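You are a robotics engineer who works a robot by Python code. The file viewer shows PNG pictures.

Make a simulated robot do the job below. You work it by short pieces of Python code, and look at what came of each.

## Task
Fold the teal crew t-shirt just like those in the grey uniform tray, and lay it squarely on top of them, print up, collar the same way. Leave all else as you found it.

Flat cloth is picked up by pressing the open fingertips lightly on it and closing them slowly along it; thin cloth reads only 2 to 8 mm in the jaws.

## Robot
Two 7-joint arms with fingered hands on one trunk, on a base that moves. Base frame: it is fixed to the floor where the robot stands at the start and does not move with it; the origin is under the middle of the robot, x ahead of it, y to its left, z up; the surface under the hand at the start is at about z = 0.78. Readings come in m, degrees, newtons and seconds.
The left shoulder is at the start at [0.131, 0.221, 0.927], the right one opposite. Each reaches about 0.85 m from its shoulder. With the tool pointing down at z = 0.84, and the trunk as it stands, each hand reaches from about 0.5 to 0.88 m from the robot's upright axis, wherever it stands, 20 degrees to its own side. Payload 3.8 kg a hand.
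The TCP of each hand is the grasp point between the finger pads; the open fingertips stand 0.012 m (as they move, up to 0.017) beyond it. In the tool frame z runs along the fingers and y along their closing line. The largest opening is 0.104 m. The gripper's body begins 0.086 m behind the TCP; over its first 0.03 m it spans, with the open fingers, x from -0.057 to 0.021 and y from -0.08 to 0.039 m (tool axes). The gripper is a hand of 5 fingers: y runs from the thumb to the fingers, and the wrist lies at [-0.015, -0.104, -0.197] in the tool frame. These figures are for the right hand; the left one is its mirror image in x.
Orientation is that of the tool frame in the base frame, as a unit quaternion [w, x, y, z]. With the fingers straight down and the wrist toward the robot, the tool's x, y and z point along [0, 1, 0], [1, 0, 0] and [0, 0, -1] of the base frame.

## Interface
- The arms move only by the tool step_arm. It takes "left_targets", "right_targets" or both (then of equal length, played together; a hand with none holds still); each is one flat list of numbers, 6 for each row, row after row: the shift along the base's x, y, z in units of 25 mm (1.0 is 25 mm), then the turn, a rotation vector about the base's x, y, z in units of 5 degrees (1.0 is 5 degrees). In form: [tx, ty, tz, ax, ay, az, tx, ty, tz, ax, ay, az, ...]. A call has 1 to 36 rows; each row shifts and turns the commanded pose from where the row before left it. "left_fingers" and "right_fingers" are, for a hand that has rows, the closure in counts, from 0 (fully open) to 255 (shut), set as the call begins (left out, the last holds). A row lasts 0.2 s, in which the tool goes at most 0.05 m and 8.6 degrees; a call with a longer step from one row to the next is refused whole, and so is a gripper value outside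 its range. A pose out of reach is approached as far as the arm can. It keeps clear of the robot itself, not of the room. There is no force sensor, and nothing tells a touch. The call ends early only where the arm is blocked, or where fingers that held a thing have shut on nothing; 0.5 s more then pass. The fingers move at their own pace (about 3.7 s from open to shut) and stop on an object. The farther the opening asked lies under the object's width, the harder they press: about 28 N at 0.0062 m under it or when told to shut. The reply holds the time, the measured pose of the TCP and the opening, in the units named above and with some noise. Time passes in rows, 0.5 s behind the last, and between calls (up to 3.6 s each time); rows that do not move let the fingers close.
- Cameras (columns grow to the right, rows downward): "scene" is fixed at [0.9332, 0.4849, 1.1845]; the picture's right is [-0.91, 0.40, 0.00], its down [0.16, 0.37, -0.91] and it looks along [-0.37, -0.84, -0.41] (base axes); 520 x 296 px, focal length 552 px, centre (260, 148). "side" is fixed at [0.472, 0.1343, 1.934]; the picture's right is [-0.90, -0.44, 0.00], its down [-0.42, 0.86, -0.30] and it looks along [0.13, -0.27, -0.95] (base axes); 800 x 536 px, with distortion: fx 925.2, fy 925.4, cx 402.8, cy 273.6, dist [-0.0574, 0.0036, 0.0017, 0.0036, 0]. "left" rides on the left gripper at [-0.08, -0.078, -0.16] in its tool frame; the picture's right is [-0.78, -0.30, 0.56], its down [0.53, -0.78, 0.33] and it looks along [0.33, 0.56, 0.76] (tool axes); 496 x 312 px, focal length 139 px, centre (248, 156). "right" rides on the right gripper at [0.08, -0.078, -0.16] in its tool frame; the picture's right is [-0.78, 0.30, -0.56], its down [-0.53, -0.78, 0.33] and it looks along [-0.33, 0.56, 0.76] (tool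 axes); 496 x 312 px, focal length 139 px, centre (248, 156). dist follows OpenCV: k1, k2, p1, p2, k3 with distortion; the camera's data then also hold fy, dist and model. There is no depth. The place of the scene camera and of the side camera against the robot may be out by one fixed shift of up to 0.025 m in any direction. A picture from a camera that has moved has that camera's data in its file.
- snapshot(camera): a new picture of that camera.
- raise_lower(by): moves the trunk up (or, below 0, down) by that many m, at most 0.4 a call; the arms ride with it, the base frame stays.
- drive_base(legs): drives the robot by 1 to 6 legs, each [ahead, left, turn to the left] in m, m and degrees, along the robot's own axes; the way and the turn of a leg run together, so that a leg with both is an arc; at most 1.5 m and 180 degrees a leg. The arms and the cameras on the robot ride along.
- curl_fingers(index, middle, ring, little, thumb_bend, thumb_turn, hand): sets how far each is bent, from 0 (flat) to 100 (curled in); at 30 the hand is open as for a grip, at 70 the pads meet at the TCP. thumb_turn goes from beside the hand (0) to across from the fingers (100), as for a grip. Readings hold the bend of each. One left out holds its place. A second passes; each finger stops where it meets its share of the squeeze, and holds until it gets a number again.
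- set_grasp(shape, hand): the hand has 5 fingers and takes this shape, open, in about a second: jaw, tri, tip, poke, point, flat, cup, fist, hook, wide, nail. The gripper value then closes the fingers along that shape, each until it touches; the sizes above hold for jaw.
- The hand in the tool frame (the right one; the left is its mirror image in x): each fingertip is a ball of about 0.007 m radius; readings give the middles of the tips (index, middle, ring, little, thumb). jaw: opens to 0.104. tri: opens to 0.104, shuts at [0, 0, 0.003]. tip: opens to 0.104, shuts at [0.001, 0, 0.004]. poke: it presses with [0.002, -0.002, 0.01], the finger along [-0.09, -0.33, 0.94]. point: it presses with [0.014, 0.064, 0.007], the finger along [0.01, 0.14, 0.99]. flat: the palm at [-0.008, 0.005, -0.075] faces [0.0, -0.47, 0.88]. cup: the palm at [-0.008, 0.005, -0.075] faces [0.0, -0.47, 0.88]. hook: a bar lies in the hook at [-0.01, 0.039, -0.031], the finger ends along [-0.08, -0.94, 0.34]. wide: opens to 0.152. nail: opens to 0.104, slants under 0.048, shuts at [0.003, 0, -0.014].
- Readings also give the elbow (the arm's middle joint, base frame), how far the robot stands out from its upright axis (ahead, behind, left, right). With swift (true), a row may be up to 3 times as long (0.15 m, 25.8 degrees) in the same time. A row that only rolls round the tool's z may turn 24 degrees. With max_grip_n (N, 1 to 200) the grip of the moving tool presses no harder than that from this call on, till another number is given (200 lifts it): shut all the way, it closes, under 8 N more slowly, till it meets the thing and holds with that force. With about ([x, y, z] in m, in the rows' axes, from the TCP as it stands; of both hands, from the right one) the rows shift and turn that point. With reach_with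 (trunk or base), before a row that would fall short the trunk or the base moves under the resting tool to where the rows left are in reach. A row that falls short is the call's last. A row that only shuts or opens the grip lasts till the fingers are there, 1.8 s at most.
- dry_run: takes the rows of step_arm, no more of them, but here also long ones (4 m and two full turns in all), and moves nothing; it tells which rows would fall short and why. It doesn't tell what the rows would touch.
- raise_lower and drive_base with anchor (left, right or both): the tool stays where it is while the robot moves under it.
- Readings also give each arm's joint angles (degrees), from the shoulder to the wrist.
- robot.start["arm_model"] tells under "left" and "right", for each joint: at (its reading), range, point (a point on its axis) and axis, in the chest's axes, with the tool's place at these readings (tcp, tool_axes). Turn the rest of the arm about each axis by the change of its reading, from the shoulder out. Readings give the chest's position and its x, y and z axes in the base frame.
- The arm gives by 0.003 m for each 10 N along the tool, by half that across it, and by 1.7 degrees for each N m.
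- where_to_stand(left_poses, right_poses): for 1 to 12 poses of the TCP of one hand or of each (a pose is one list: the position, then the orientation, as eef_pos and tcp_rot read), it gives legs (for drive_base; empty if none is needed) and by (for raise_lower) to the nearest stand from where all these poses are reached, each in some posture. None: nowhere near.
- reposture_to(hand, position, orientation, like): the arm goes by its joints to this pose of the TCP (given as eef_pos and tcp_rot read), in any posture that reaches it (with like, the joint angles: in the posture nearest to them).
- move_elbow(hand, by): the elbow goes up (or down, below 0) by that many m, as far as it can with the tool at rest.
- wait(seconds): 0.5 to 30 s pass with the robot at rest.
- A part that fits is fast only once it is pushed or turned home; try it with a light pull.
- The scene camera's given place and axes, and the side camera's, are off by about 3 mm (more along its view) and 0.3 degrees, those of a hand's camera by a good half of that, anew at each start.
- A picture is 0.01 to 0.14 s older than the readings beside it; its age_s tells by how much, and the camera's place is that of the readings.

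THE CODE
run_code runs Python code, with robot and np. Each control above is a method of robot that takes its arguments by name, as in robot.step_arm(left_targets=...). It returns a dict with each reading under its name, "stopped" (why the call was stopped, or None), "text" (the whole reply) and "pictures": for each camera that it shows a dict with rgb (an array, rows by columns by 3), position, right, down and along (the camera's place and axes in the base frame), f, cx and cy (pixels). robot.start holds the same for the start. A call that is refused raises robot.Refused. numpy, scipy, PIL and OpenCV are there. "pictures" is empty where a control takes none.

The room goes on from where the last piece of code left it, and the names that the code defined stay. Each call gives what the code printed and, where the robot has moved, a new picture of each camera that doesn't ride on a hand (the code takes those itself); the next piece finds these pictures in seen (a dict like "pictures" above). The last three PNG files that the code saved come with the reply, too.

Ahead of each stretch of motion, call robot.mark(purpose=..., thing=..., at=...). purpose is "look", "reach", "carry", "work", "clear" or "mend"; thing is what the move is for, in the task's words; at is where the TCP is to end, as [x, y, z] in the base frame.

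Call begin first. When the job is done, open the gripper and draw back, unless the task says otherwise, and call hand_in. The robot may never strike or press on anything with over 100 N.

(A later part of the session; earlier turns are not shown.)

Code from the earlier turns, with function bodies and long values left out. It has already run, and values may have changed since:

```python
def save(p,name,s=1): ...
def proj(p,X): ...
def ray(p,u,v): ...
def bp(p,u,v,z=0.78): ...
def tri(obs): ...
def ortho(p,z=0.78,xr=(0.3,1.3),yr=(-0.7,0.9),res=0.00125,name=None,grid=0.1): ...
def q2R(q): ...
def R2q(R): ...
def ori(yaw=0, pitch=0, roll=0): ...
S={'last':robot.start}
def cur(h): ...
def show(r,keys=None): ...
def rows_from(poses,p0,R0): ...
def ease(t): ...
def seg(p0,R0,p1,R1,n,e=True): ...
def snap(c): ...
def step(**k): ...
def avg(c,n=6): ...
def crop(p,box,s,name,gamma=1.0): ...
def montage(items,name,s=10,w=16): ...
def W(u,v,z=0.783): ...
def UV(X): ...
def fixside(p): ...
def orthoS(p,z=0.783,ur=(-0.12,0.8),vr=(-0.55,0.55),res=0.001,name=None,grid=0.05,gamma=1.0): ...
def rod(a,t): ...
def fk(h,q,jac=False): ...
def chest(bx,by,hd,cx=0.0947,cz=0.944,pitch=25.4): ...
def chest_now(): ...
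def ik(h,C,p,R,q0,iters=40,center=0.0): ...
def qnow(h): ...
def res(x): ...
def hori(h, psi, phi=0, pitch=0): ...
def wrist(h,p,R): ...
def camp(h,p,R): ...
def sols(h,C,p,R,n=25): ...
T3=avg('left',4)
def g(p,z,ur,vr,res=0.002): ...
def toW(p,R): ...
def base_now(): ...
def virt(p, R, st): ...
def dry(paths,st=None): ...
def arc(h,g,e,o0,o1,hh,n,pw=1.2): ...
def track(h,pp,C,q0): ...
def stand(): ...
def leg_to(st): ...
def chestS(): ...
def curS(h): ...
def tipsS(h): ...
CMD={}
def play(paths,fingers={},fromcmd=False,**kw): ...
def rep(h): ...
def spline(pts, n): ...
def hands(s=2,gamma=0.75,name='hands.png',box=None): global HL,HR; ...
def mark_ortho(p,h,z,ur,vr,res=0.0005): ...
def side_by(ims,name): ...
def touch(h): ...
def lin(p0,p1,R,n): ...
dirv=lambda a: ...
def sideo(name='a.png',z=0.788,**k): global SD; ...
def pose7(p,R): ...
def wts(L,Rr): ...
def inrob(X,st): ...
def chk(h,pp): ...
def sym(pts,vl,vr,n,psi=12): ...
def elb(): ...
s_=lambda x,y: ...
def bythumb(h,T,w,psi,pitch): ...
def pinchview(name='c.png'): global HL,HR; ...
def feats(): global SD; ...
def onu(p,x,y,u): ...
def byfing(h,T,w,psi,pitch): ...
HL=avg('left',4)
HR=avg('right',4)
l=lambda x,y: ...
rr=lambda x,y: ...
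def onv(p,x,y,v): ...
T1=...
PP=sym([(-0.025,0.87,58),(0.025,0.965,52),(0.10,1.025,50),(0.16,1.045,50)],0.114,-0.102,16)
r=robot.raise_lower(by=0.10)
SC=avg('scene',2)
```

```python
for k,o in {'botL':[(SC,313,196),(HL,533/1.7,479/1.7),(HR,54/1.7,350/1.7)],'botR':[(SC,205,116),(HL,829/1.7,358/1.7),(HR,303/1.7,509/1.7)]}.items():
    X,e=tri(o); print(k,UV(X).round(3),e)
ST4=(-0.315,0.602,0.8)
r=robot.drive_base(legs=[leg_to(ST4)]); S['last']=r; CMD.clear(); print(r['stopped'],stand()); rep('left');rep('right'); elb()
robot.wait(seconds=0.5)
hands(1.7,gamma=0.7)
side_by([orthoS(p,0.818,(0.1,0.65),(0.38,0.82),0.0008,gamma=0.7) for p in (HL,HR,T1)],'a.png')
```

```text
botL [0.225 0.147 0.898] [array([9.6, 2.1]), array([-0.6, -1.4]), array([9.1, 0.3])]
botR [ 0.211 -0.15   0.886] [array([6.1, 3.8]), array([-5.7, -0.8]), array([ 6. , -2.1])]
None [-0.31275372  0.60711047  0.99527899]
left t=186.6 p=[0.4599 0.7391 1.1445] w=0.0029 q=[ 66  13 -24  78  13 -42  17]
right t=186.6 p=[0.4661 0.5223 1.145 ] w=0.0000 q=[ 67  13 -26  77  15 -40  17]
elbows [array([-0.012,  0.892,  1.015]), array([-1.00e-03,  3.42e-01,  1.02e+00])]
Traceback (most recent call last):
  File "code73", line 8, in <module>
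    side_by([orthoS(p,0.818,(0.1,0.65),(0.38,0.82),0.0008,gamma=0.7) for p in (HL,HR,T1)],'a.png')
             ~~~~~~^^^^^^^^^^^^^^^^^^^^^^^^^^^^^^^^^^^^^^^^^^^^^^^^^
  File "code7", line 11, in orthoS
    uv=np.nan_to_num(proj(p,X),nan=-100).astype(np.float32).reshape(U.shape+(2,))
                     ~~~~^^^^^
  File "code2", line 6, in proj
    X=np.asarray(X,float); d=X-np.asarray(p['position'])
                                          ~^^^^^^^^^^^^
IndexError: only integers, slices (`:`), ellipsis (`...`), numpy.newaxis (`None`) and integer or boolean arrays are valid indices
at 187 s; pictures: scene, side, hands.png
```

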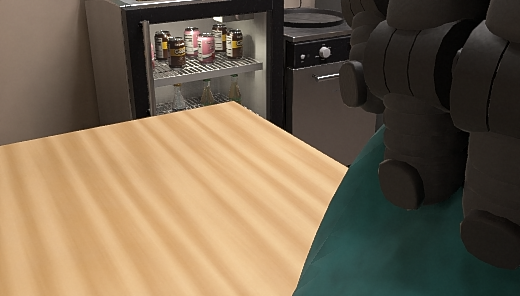

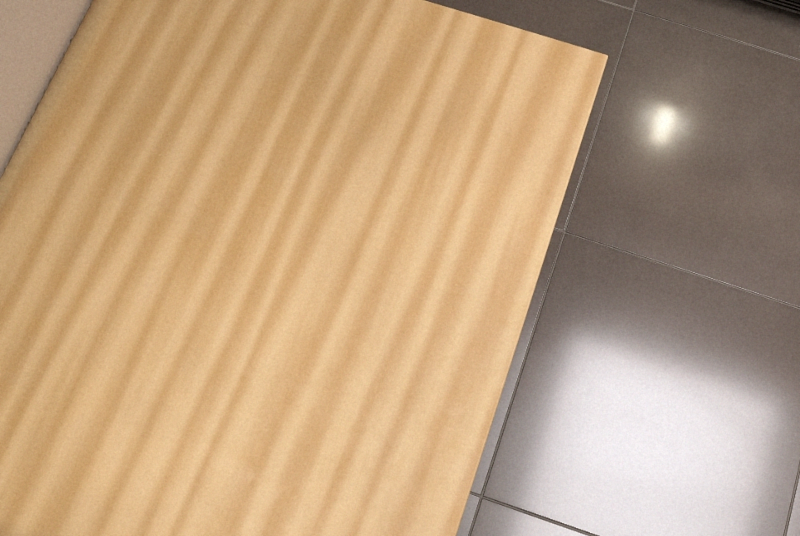

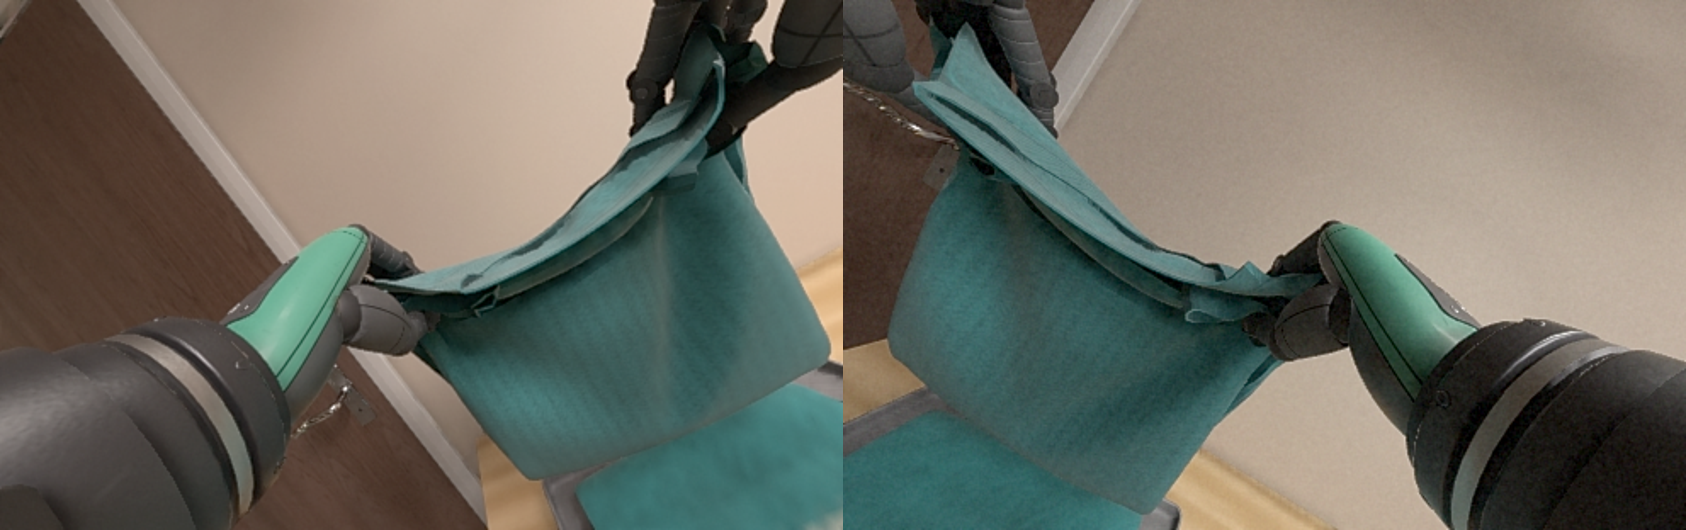

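```python
HL=avg('left',3);HR=avg('right',3)
side_by([orthoS(p,0.818,(0.3,0.68),(0.38,0.85),0.0008,gamma=0.7,grid=0.02) for p in (HL,HR,T3)],'a.png')
crop(HL,(260,170,496,312),6,'b.png',0.6); crop(HR,(0,170,236,312),6,'c.png',0.6)
print(UV(HL['position']),UV(HR['position']))
```

```text
[0.27568724 0.68971211 1.1889    ] [0.27953453 0.55823892 1.1886    ]
at 187 s; pictures: a.png, b.png, c.png
```

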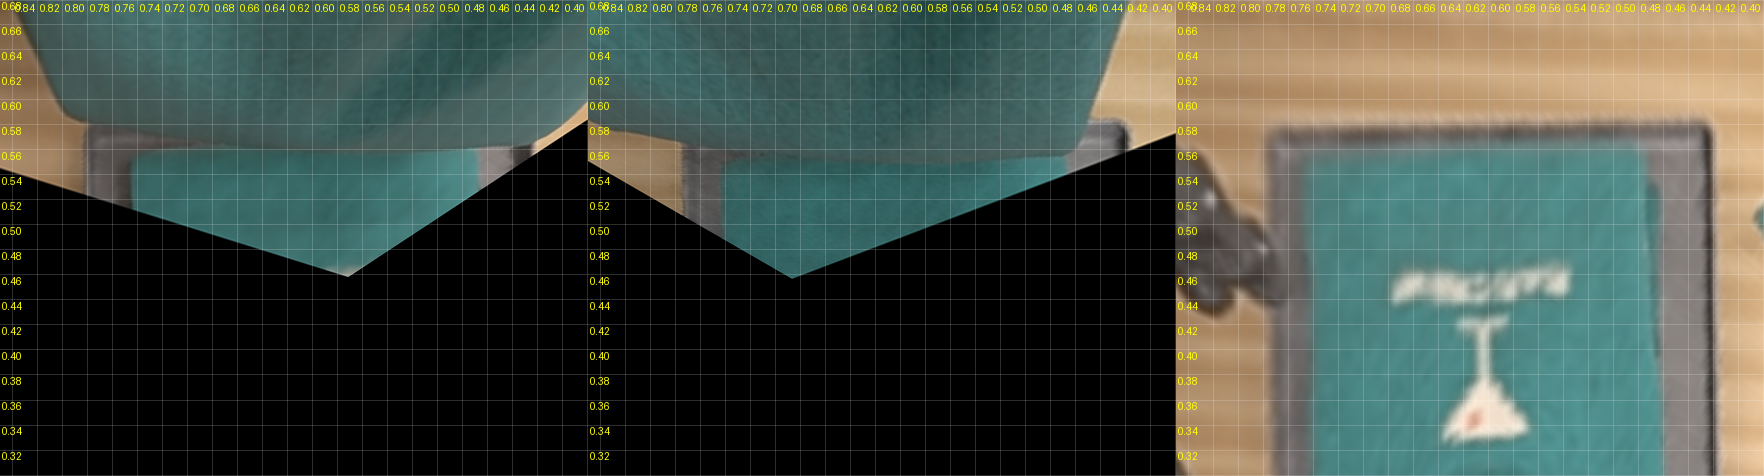

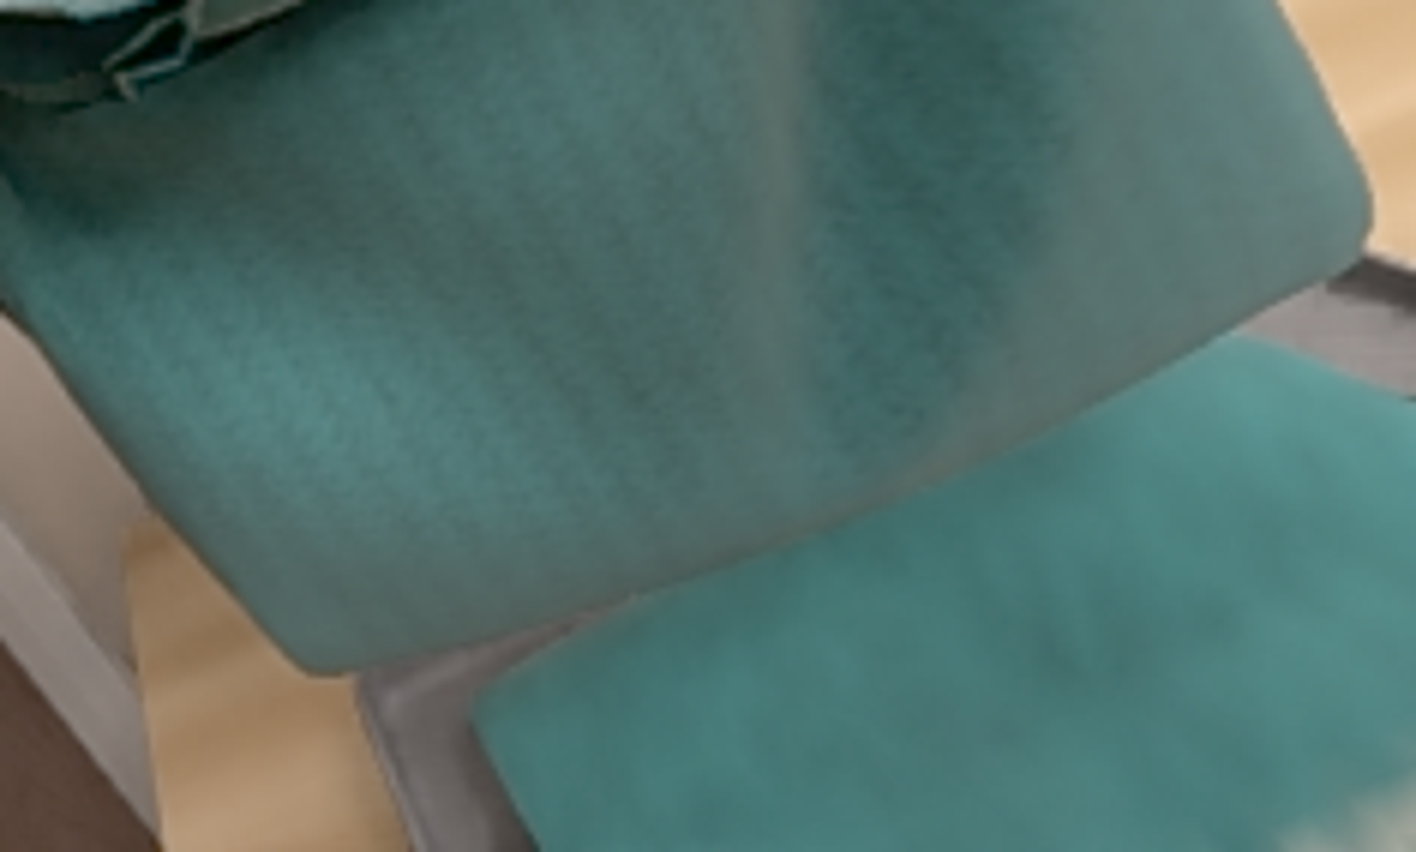

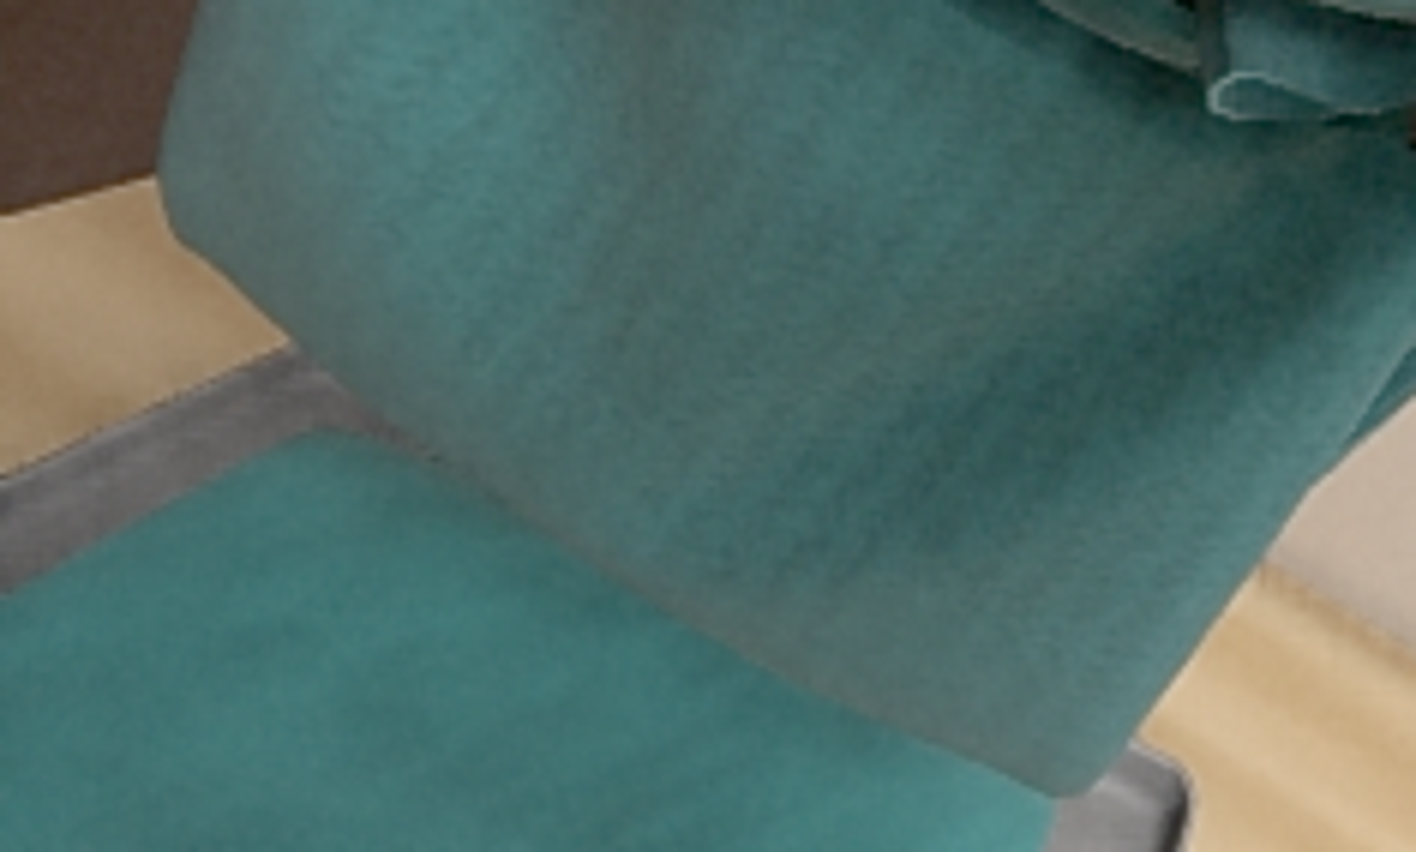

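```python
l=lambda x,y:(HL,260+x/6,170+y/6); rr=lambda x,y:(HR,x/6,170+y/6)
for k,o in {'botL':[l(325,675),rr(178,238)],'botR':[l(1362,250),rr(1070,797)]}.items():
    X,e=tri(o); print(k,UV(X).round(3),e)
YAW=1.2
def pair(u,vc,z,pt,half=0.1087):
    a=np.radians(YAW); d=np.array([-np.sin(a),np.cos(a),0])*half; c=np.array([u,vc,z])
    return (c+d,hori('left',-12+YAW,0,pt)),(c-d,hori('right',12+YAW,0,pt))
def both(pts,n):
    K=[pair(*p) for p in pts]
    return {h:spline([CMD[h] if h in CMD else curS(h)]+[k[i] for k in K],n) for i,h in enumerate(('left','right'))}
PP=both([(0.492,0.612,1.10,50),(0.48,0.612,1.05,50),(0.41,0.611,0.965,50),(0.34,0.61,0.89,50),(0.288,0.609,0.845,52)],20)
dry(PP)
C=chestS(); q=qnow('left')
for p,R in PP['left'][1::2]:
    q,e,P=ik('left',C,p,R,q,iters=60); print(p.round(3),np.degrees(q).round(0),round(e,4),'elb',P[3].round(3),'wr',P[5].round(3),'cam',camp('left',p,R).round(3))
```

```text
botL [0.506 0.766 0.909] [array([0.9, 1.6]), array([ 2.1, -1.4])]
botR [0.496 0.486 0.905] [array([2.5, 1.3]), array([ 0.9, -1.8])]
every row is in reach
[0.477 0.729 1.126] [ 67.  11. -25.  72.  12. -37.  17.] 0.0 elb [-0.008  0.882  1.017] wr [0.265 0.784 1.173] cam [0.292 0.682 1.169]
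[0.49  0.72  1.098] [ 66.   9. -26.  67.  10. -32.  18.] 0.0 elb [-0.008  0.872  1.014] wr [0.278 0.776 1.145] cam [0.305 0.674 1.141]
[0.481 0.72  1.057] [ 60.  10. -25.  70.   7. -30.  19.] 0.0 elb [-0.023  0.874  0.989] wr [0.27  0.776 1.104] cam [0.297 0.674 1.1  ]
[0.456 0.721 1.017] [ 52.  11. -24.  77.   3. -29.  21.] 0.0 elb [-0.049  0.88   0.956] wr [0.245 0.777 1.064] cam [0.272 0.675 1.06 ]
[0.424 0.72  0.982] [ 43.  11. -23.  85.  -1. -28.  23.] 0.0 elb [-0.081  0.883  0.925] wr [0.212 0.776 1.029] cam [0.239 0.674 1.025]
[0.391 0.719 0.947] [ 34.  12. -22.  91.  -5. -27.  24.] 0.0 elb [-0.117  0.884  0.899] wr [0.179 0.775 0.994] cam [0.206 0.673 0.99 ]
[0.36  0.719 0.913] [ 26.  11. -20.  96.  -9. -24.  25.] 0.0 elb [-0.153  0.882  0.88 ] wr [0.148 0.775 0.96 ] cam [0.175 0.673 0.956]
[0.331 0.719 0.883] [ 19.  10. -19.  99. -13. -21.  25.] 0.0 elb [-0.188  0.877  0.867] wr [0.119 0.774 0.929] cam [0.146 0.672 0.926]
[0.305 0.718 0.861] [ 12.   8. -17. 102. -17. -16.  25.] 0.0 elb [-0.22   0.869  0.859] wr [0.092 0.774 0.903] cam [0.119 0.672 0.9  ]
[0.286 0.718 0.845] [  7.   7. -16. 103. -19. -12.  25.] 0.0 elb [-0.243  0.862  0.855] wr [0.073 0.774 0.884] cam [0.1   0.672 0.882]
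at 187 s; pictures: scene, side
```

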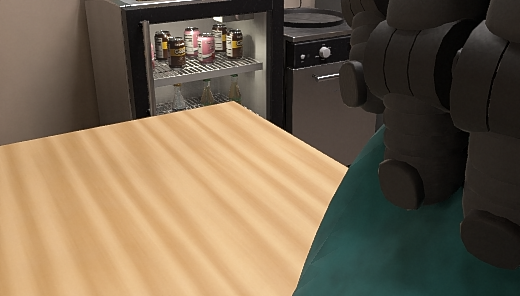

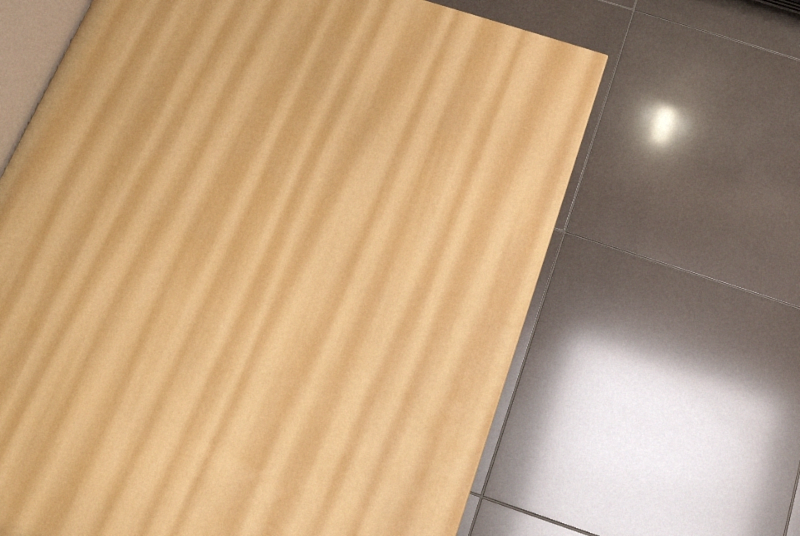

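```python
YAW=1.8
PP=both([(0.497,0.613,1.11,50),(0.502,0.611,1.072,50)],7)
dry(PP); r=play(PP); 
hands(1.7,gamma=0.7)
HL=avg('left',2);HR=avg('right',2)
side_by([orthoS(p,0.822,(0.4,0.68),(0.38,0.85),0.0007,gamma=0.7,grid=0.02) for p in (HL,HR)],'a.png')
```

```text
every row is in reach
left t=189.8 p=[0.4972 0.7188 1.0729] w=0.0029 q=[ 67  12 -32  64   8 -28  26] err=[-1.3 -0.9  0.9] rot=0.2
right t=189.8 p=[0.5049 0.5021 1.0723] w=0.0000 q=[ 66  13 -27  63  18 -26  13] err=[-0.5 -0.3  0.3] rot=0.4
at 191 s; pictures: scene, side, hands.png, a.png
```

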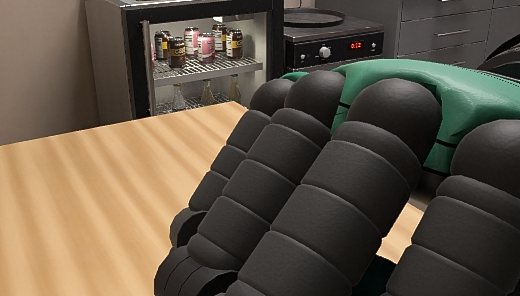

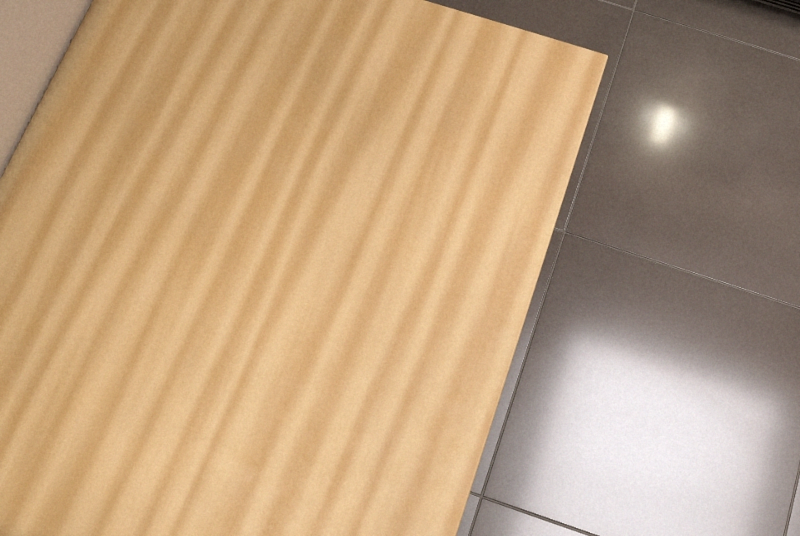

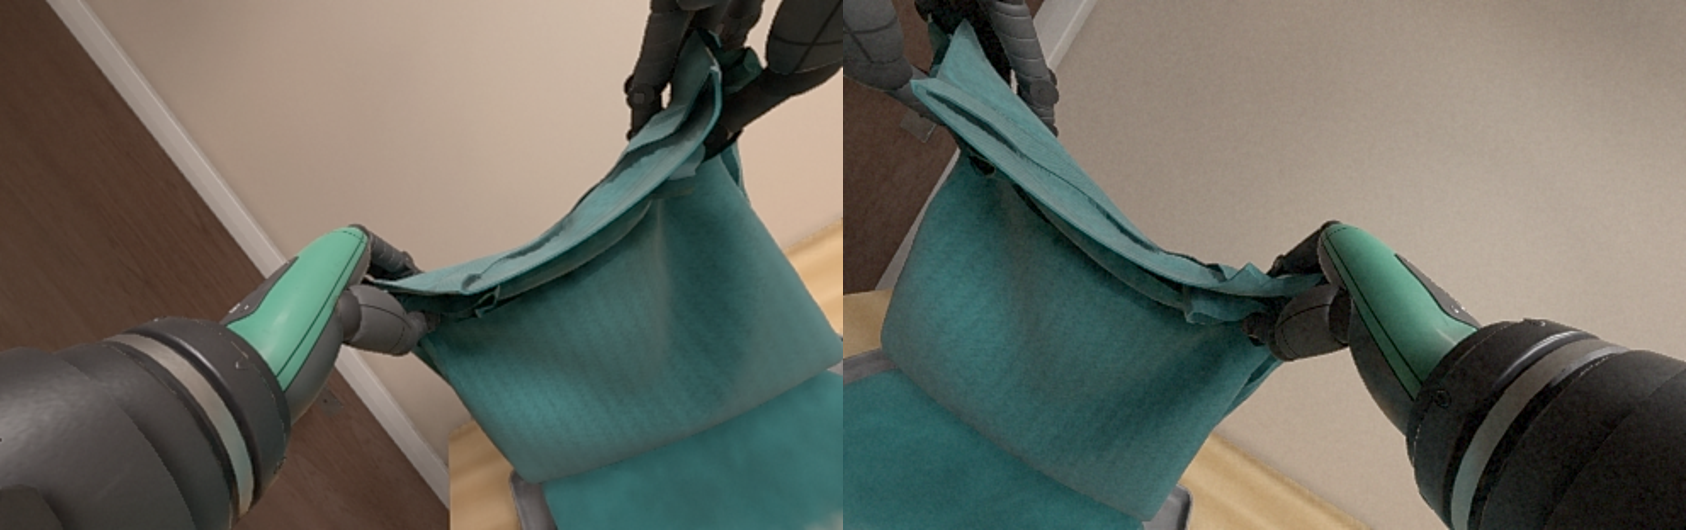

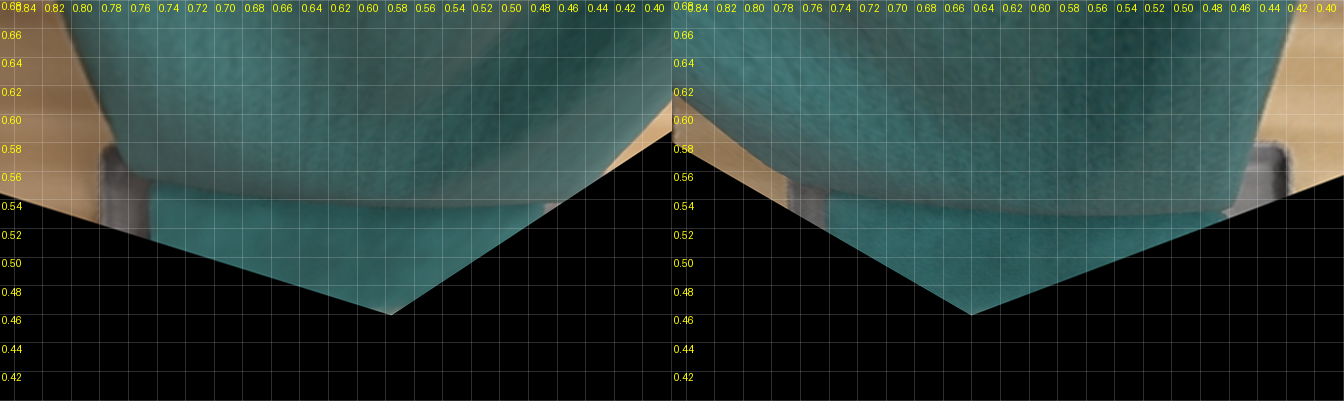

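```python
YAW=1.4
PP=both([(0.478,0.611,1.053,50),(0.435,0.611,1.028,50),(0.385,0.611,0.988,49),(0.345,0.611,0.94,48)],11)
dry(PP); r=play(PP,fromcmd=True); elb()
hands(1.7,gamma=0.7)
HL=avg('left',2);HR=avg('right',2)
side_by([orthoS(p,0.822,(0.3,0.68),(0.38,0.85),0.0007,gamma=0.7,grid=0.02) for p in (HL,HR)],'a.png')
```

```text
every row is in reach
left t=193.3 p=[0.3412 0.7194 0.9412] w=0.0029 q=[ 29  20 -27 104 -10 -34  35] err=[-1.1 -0.3  1.2] rot=0.1
right t=193.3 p=[0.3467 0.5025 0.9405] w=0.0000 q=[ 26  17 -19 104   0 -31  22] err=[-1.   0.1  0.5] rot=0.3
elbows [array([-0.146,  0.922,  0.895]), array([-0.147,  0.316,  0.886])]
at 193 s; pictures: scene, side, hands.png, a.png
```

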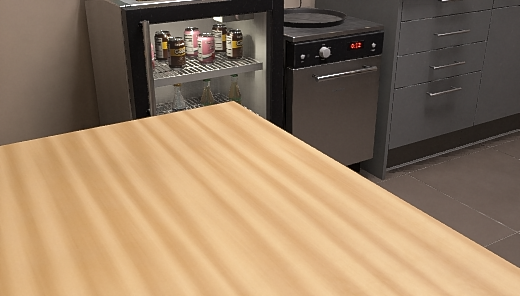

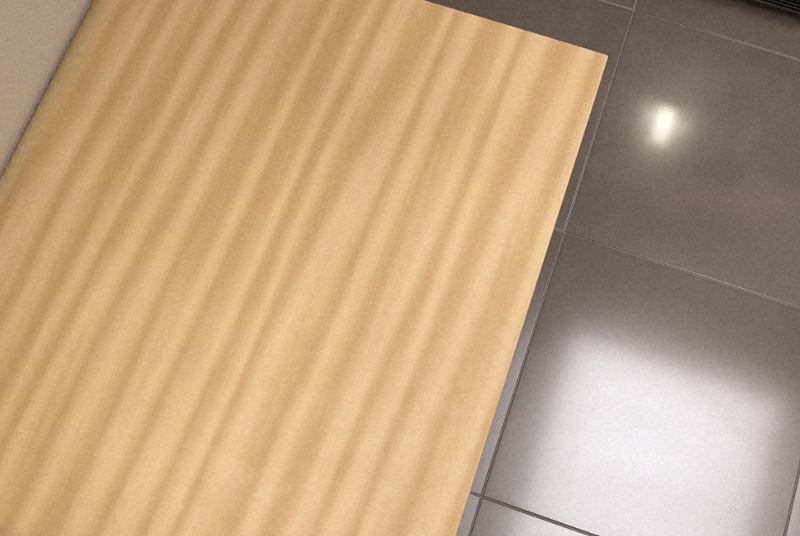

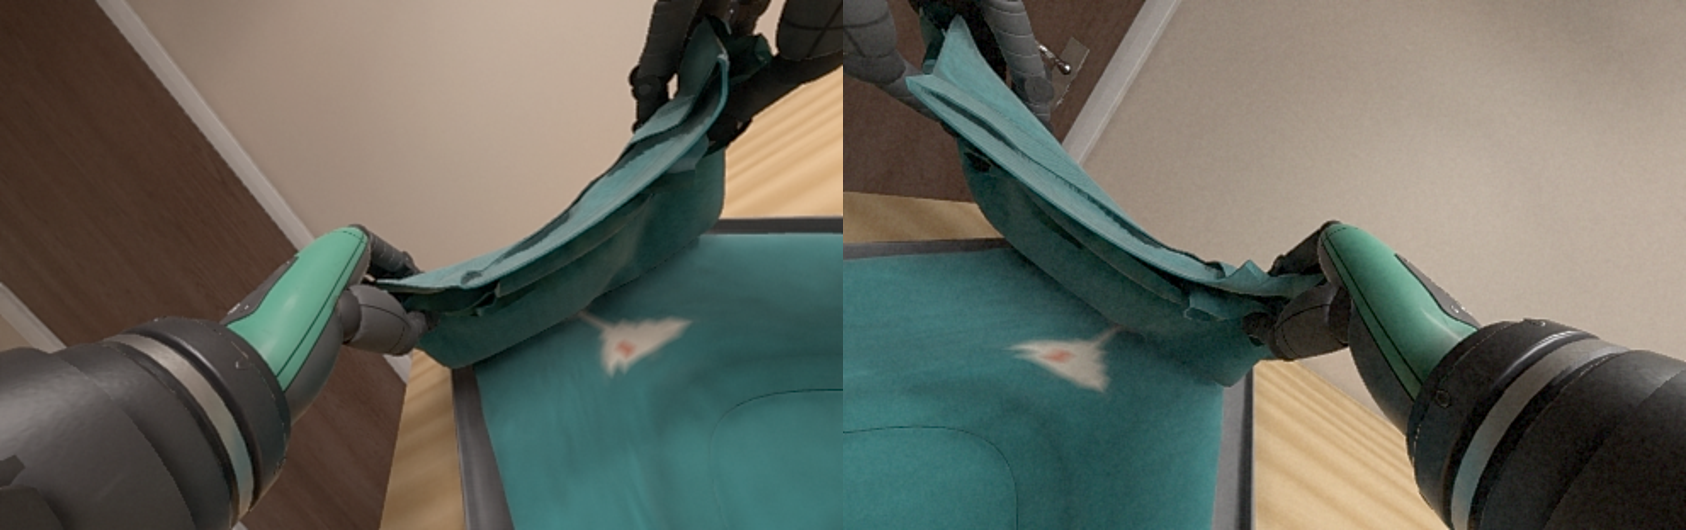

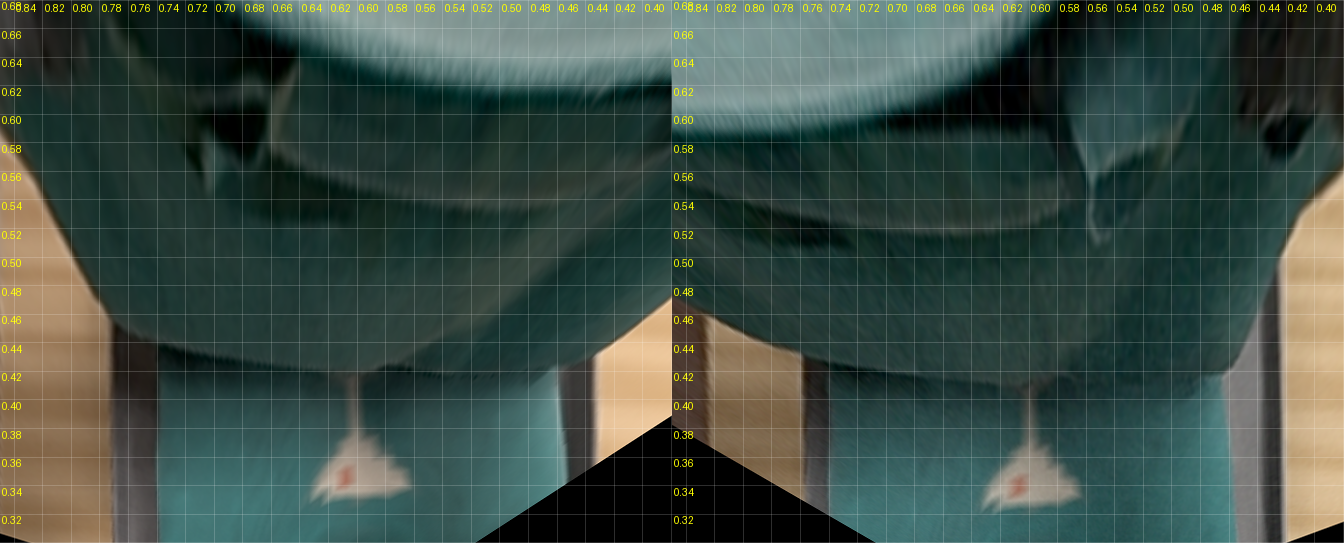

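```python
PP=both([(0.316,0.607,0.897,47),(0.298,0.605,0.866,46),(0.288,0.604,0.847,45)],8)
dry(PP); r=play(PP,fromcmd=True); elb()
for h in ('left','right'): print(tipsS(h).round(3))
hands(1.7,gamma=0.7)
HL=avg('left',2);HR=avg('right',2)
crop(HL,(200,0,496,312),4,'a.png',0.6); crop(HR,(0,0,296,312),4,'b.png',0.6)
```

```text
every row is in reach
left t=195.4 p=[0.284  0.7126 0.8493] w=0.0029 q=[ 13  17 -24 106 -21 -27  38] err=[-1.4 -0.1  2.3] rot=0.0
right t=195.4 p=[0.2894 0.4951 0.8493] w=0.0000 q=[ 10  17 -17 107  -5 -23  22] err=[-1.2 -0.2  2.3] rot=0.5
elbows [array([-0.217,  0.907,  0.867]), array([-0.22 ,  0.316,  0.865])]
[[0.293 0.703 0.853]
 [0.296 0.721 0.854]
 [0.293 0.739 0.85 ]
 [0.287 0.756 0.862]
 [0.28  0.711 0.843]]
[[0.296 0.503 0.851]
 [0.299 0.487 0.851]
 [0.297 0.468 0.849]
 [0.293 0.451 0.859]
 [0.284 0.496 0.838]]
at 197 s; pictures: scene, side, hands.png, a.png, b.png
```

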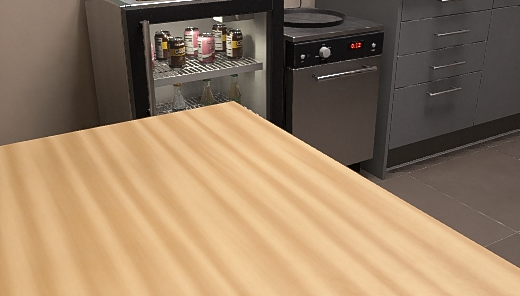

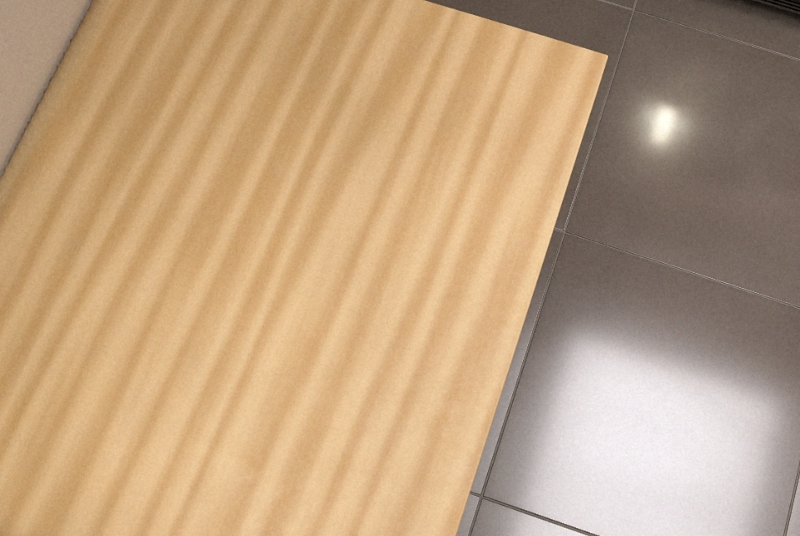

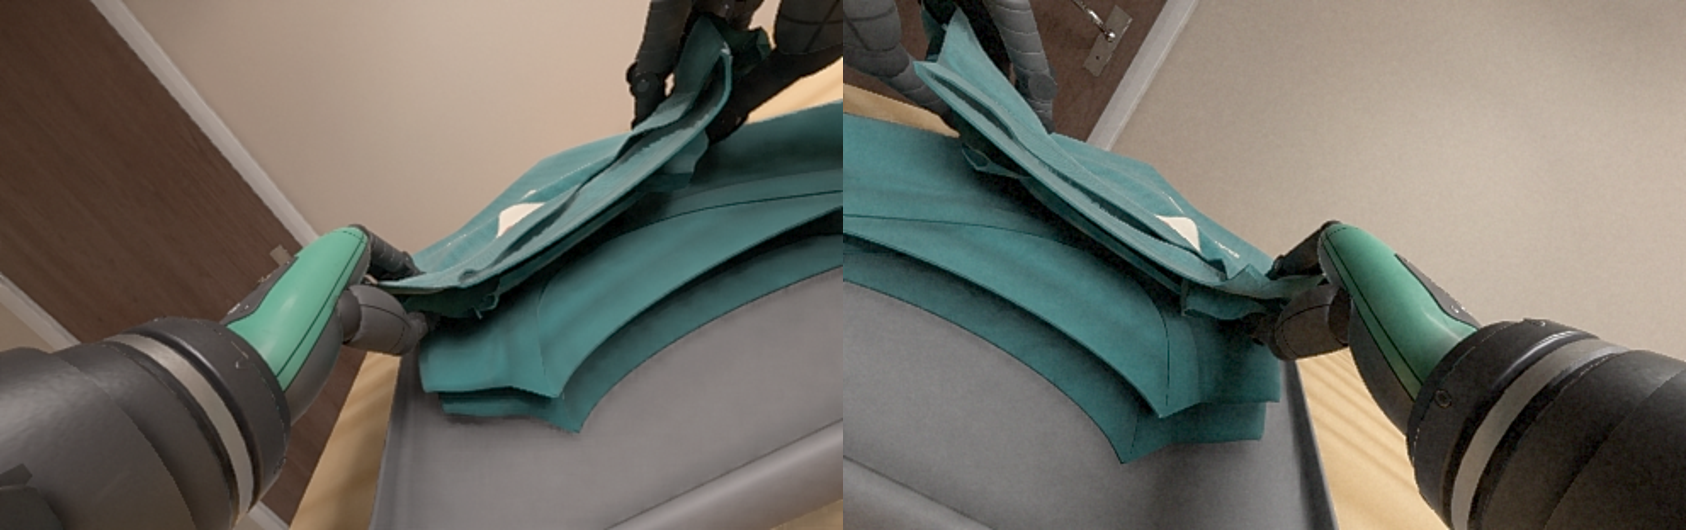

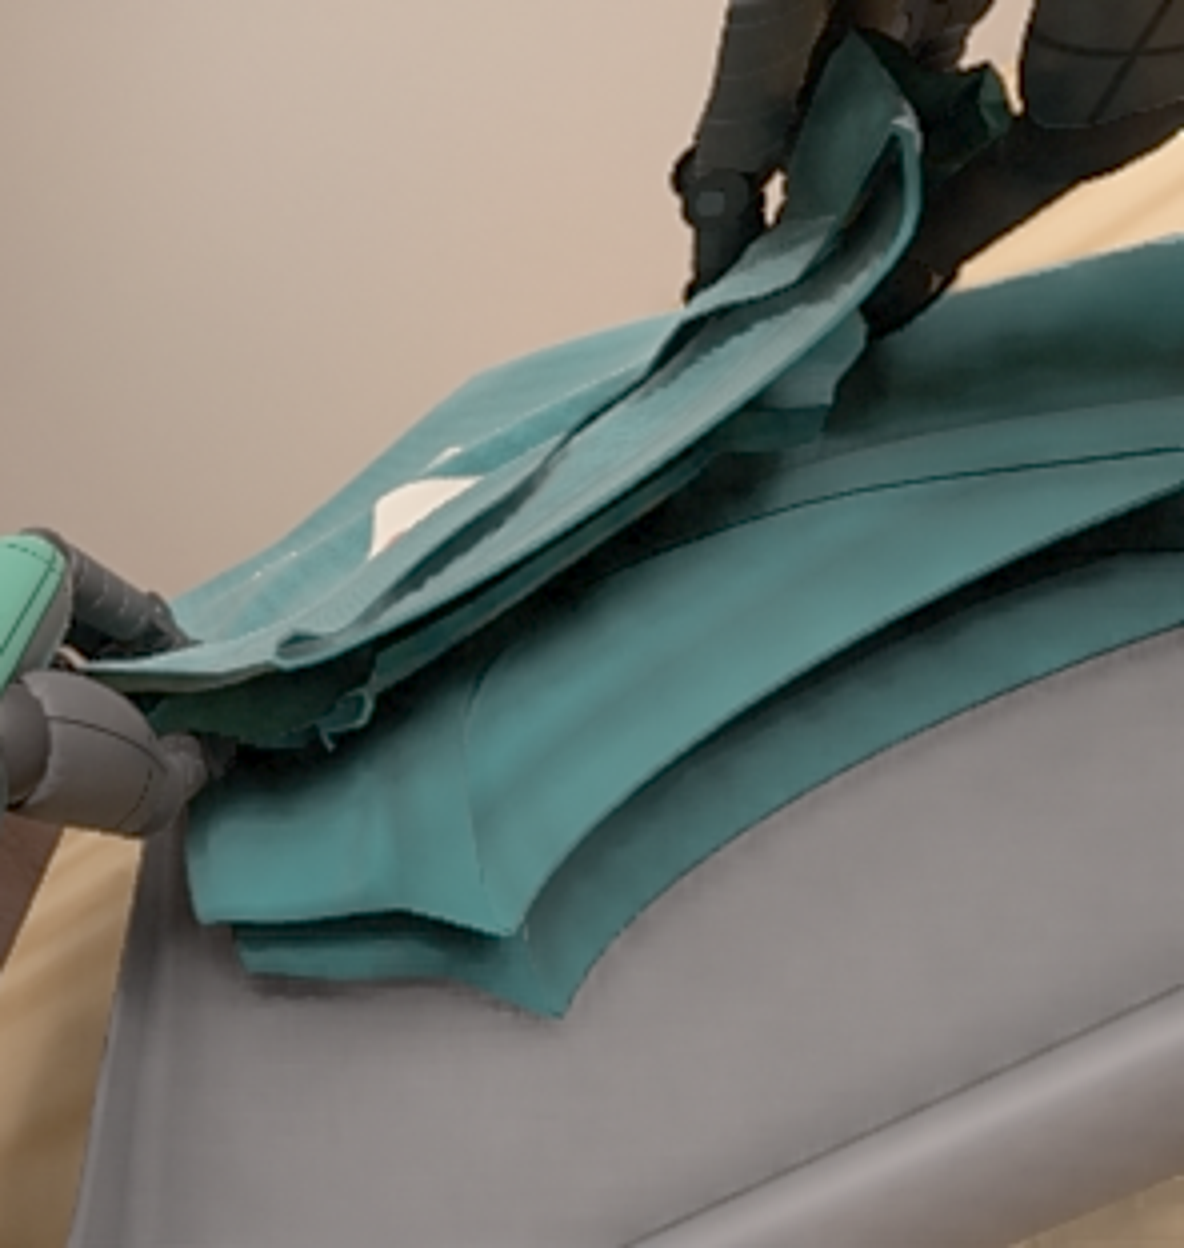

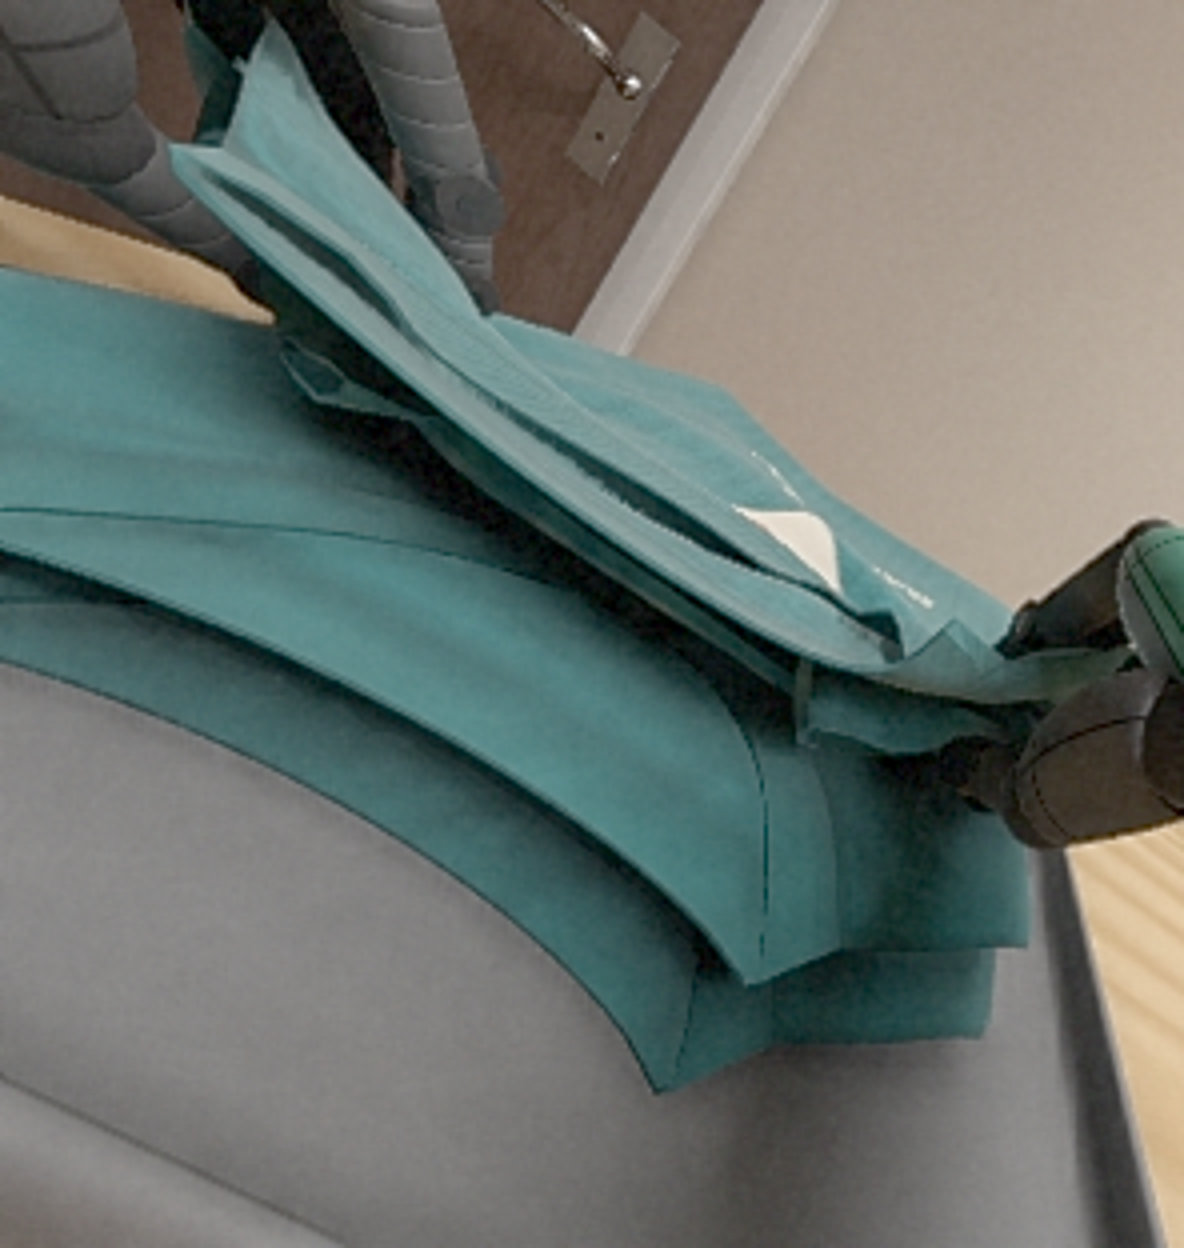

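```python
for h in ['left','right']:
    print(h, curS(h)[0], tipsS(h), CMD.get(h))
hands(1.7)
```

```text
left [0.28396322 0.71256726 0.8493    ] [[0.29346446 0.70336627 0.85326462]
 [0.29582875 0.720626   0.85367906]
 [0.29295124 0.73947428 0.85048655]
 [0.28748879 0.75566034 0.86150849]
 [0.28022231 0.71102504 0.84293705]] (array([0.28534422, 0.71266755, 0.847     ]), Rotation.from_matrix(array([[ 1.83951351e-01,  6.95040251e-01,  6.95040251e-01],
                            [ 9.82935349e-01, -1.30073247e-01, -1.30073247e-01],
                            [ 5.55111512e-17,  7.07106781e-01, -7.07106781e-01]])))
right [0.28944348 0.49513954 0.8493    ] [[0.29582767 0.50266112 0.8509727 ]
 [0.29879817 0.4871237  0.85120689]
 [0.29749436 0.46828046 0.84914723]
 [0.29260413 0.45095519 0.85929468]
 [0.28408004 0.4959787  0.83837117]] (array([0.29065578, 0.49533245, 0.847     ]), Rotation.from_matrix(array([[-2.31747903e-01,  6.87856420e-01,  6.87856420e-01],
                            [ 9.72775878e-01,  1.63870514e-01,  1.63870514e-01],
                            [ 5.55111512e-17,  7.07106781e-01, -7.07106781e-01]])))
at 197 s; pictures: hands.png
```

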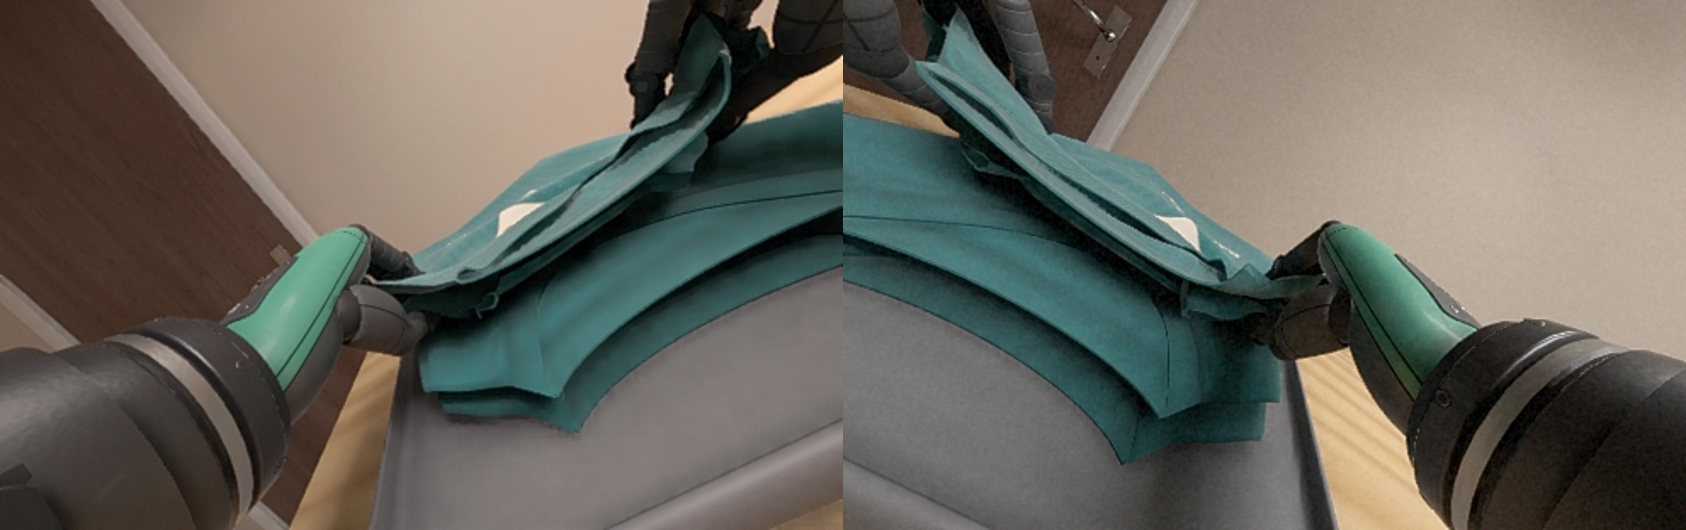

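```python
REL={}
for h,ps in (('left',-12+YAW),('right',12+YAW)):
    p0,R0=CMD[h]
    T0=p0+R0.apply([0,-0.0075,0.003])
    ws=[0.0056,0.0112,0.0168,0.0224,0.028,0.0336,0.039,0.044,0.044,0.044,0.044,0.044,0.044]
    back=[0.0,0.002,0.005,0.009,0.016,0.026,0.038,0.052,0.066,0.080,0.093,0.104,0.112]
    up=[0.002,0.003,0.003,0.003,0.003,0.003,0.003,0.003,0.003,0.003,0.003,0.004,0.006]
    a=np.radians(YAW); d=np.array([np.cos(a),np.sin(a),0])
    REL[h]=[bythumb(h,T0-d*b+np.array([0,0,z]),w,ps,45) for w,b,z in zip(ws,back,up)]
    print(h,T0,REL[h][-1][0]); chk(h,REL[h])
dry(REL)
```

```text
left [0.28221654 0.71325288 0.83957538] [0.18866854 0.70706954 0.86855635]
right [0.28756042 0.49459503 0.83957538] [0.19382205 0.4962012  0.86855635]
every row is in reach
at 197 s; pictures: scene, side
```

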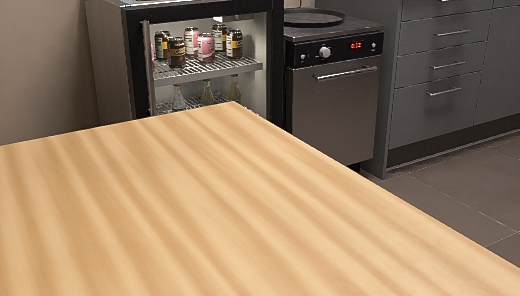

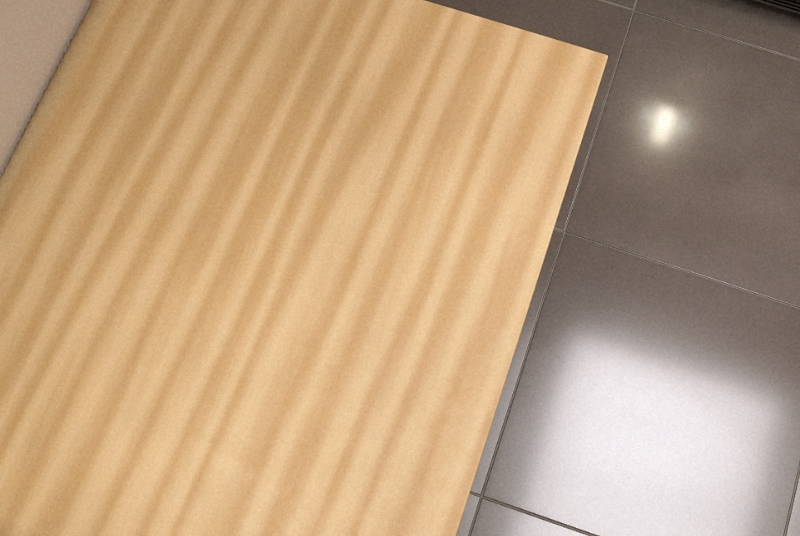

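```python
robot.mark(purpose='clear',thing='teal crew t-shirt',at=[float(x) for x in W(*REL['right'][-1][0])])
r=play({h:REL[h][:8] for h in REL},{'left':147,'right':147},fromcmd=True)
for h in ['left','right']: print(h,tipsS(h).round(3))
hands(1.7)
```

```text
left t=200.0 p=[0.2474 0.7079 0.8664] w=0.0446 q=[  8  18 -24 116 -21 -31  37] err=[-1.2 -0.6  0.8] rot=0.3
right t=200.0 p=[0.2529 0.4972 0.8669] w=0.0448 q=[  4  18 -16 116  -6 -27  22] err=[-0.9 -0.5  1.3] rot=0.2
left [[0.269 0.698 0.883]
 [0.273 0.715 0.885]
 [0.273 0.732 0.887]
 [0.269 0.747 0.896]
 [0.229 0.711 0.843]]
right [[0.274 0.508 0.884]
 [0.278 0.492 0.885]
 [0.28  0.477 0.888]
 [0.276 0.459 0.897]
 [0.234 0.493 0.843]]
at 200 s; pictures: scene, side, hands.png
```

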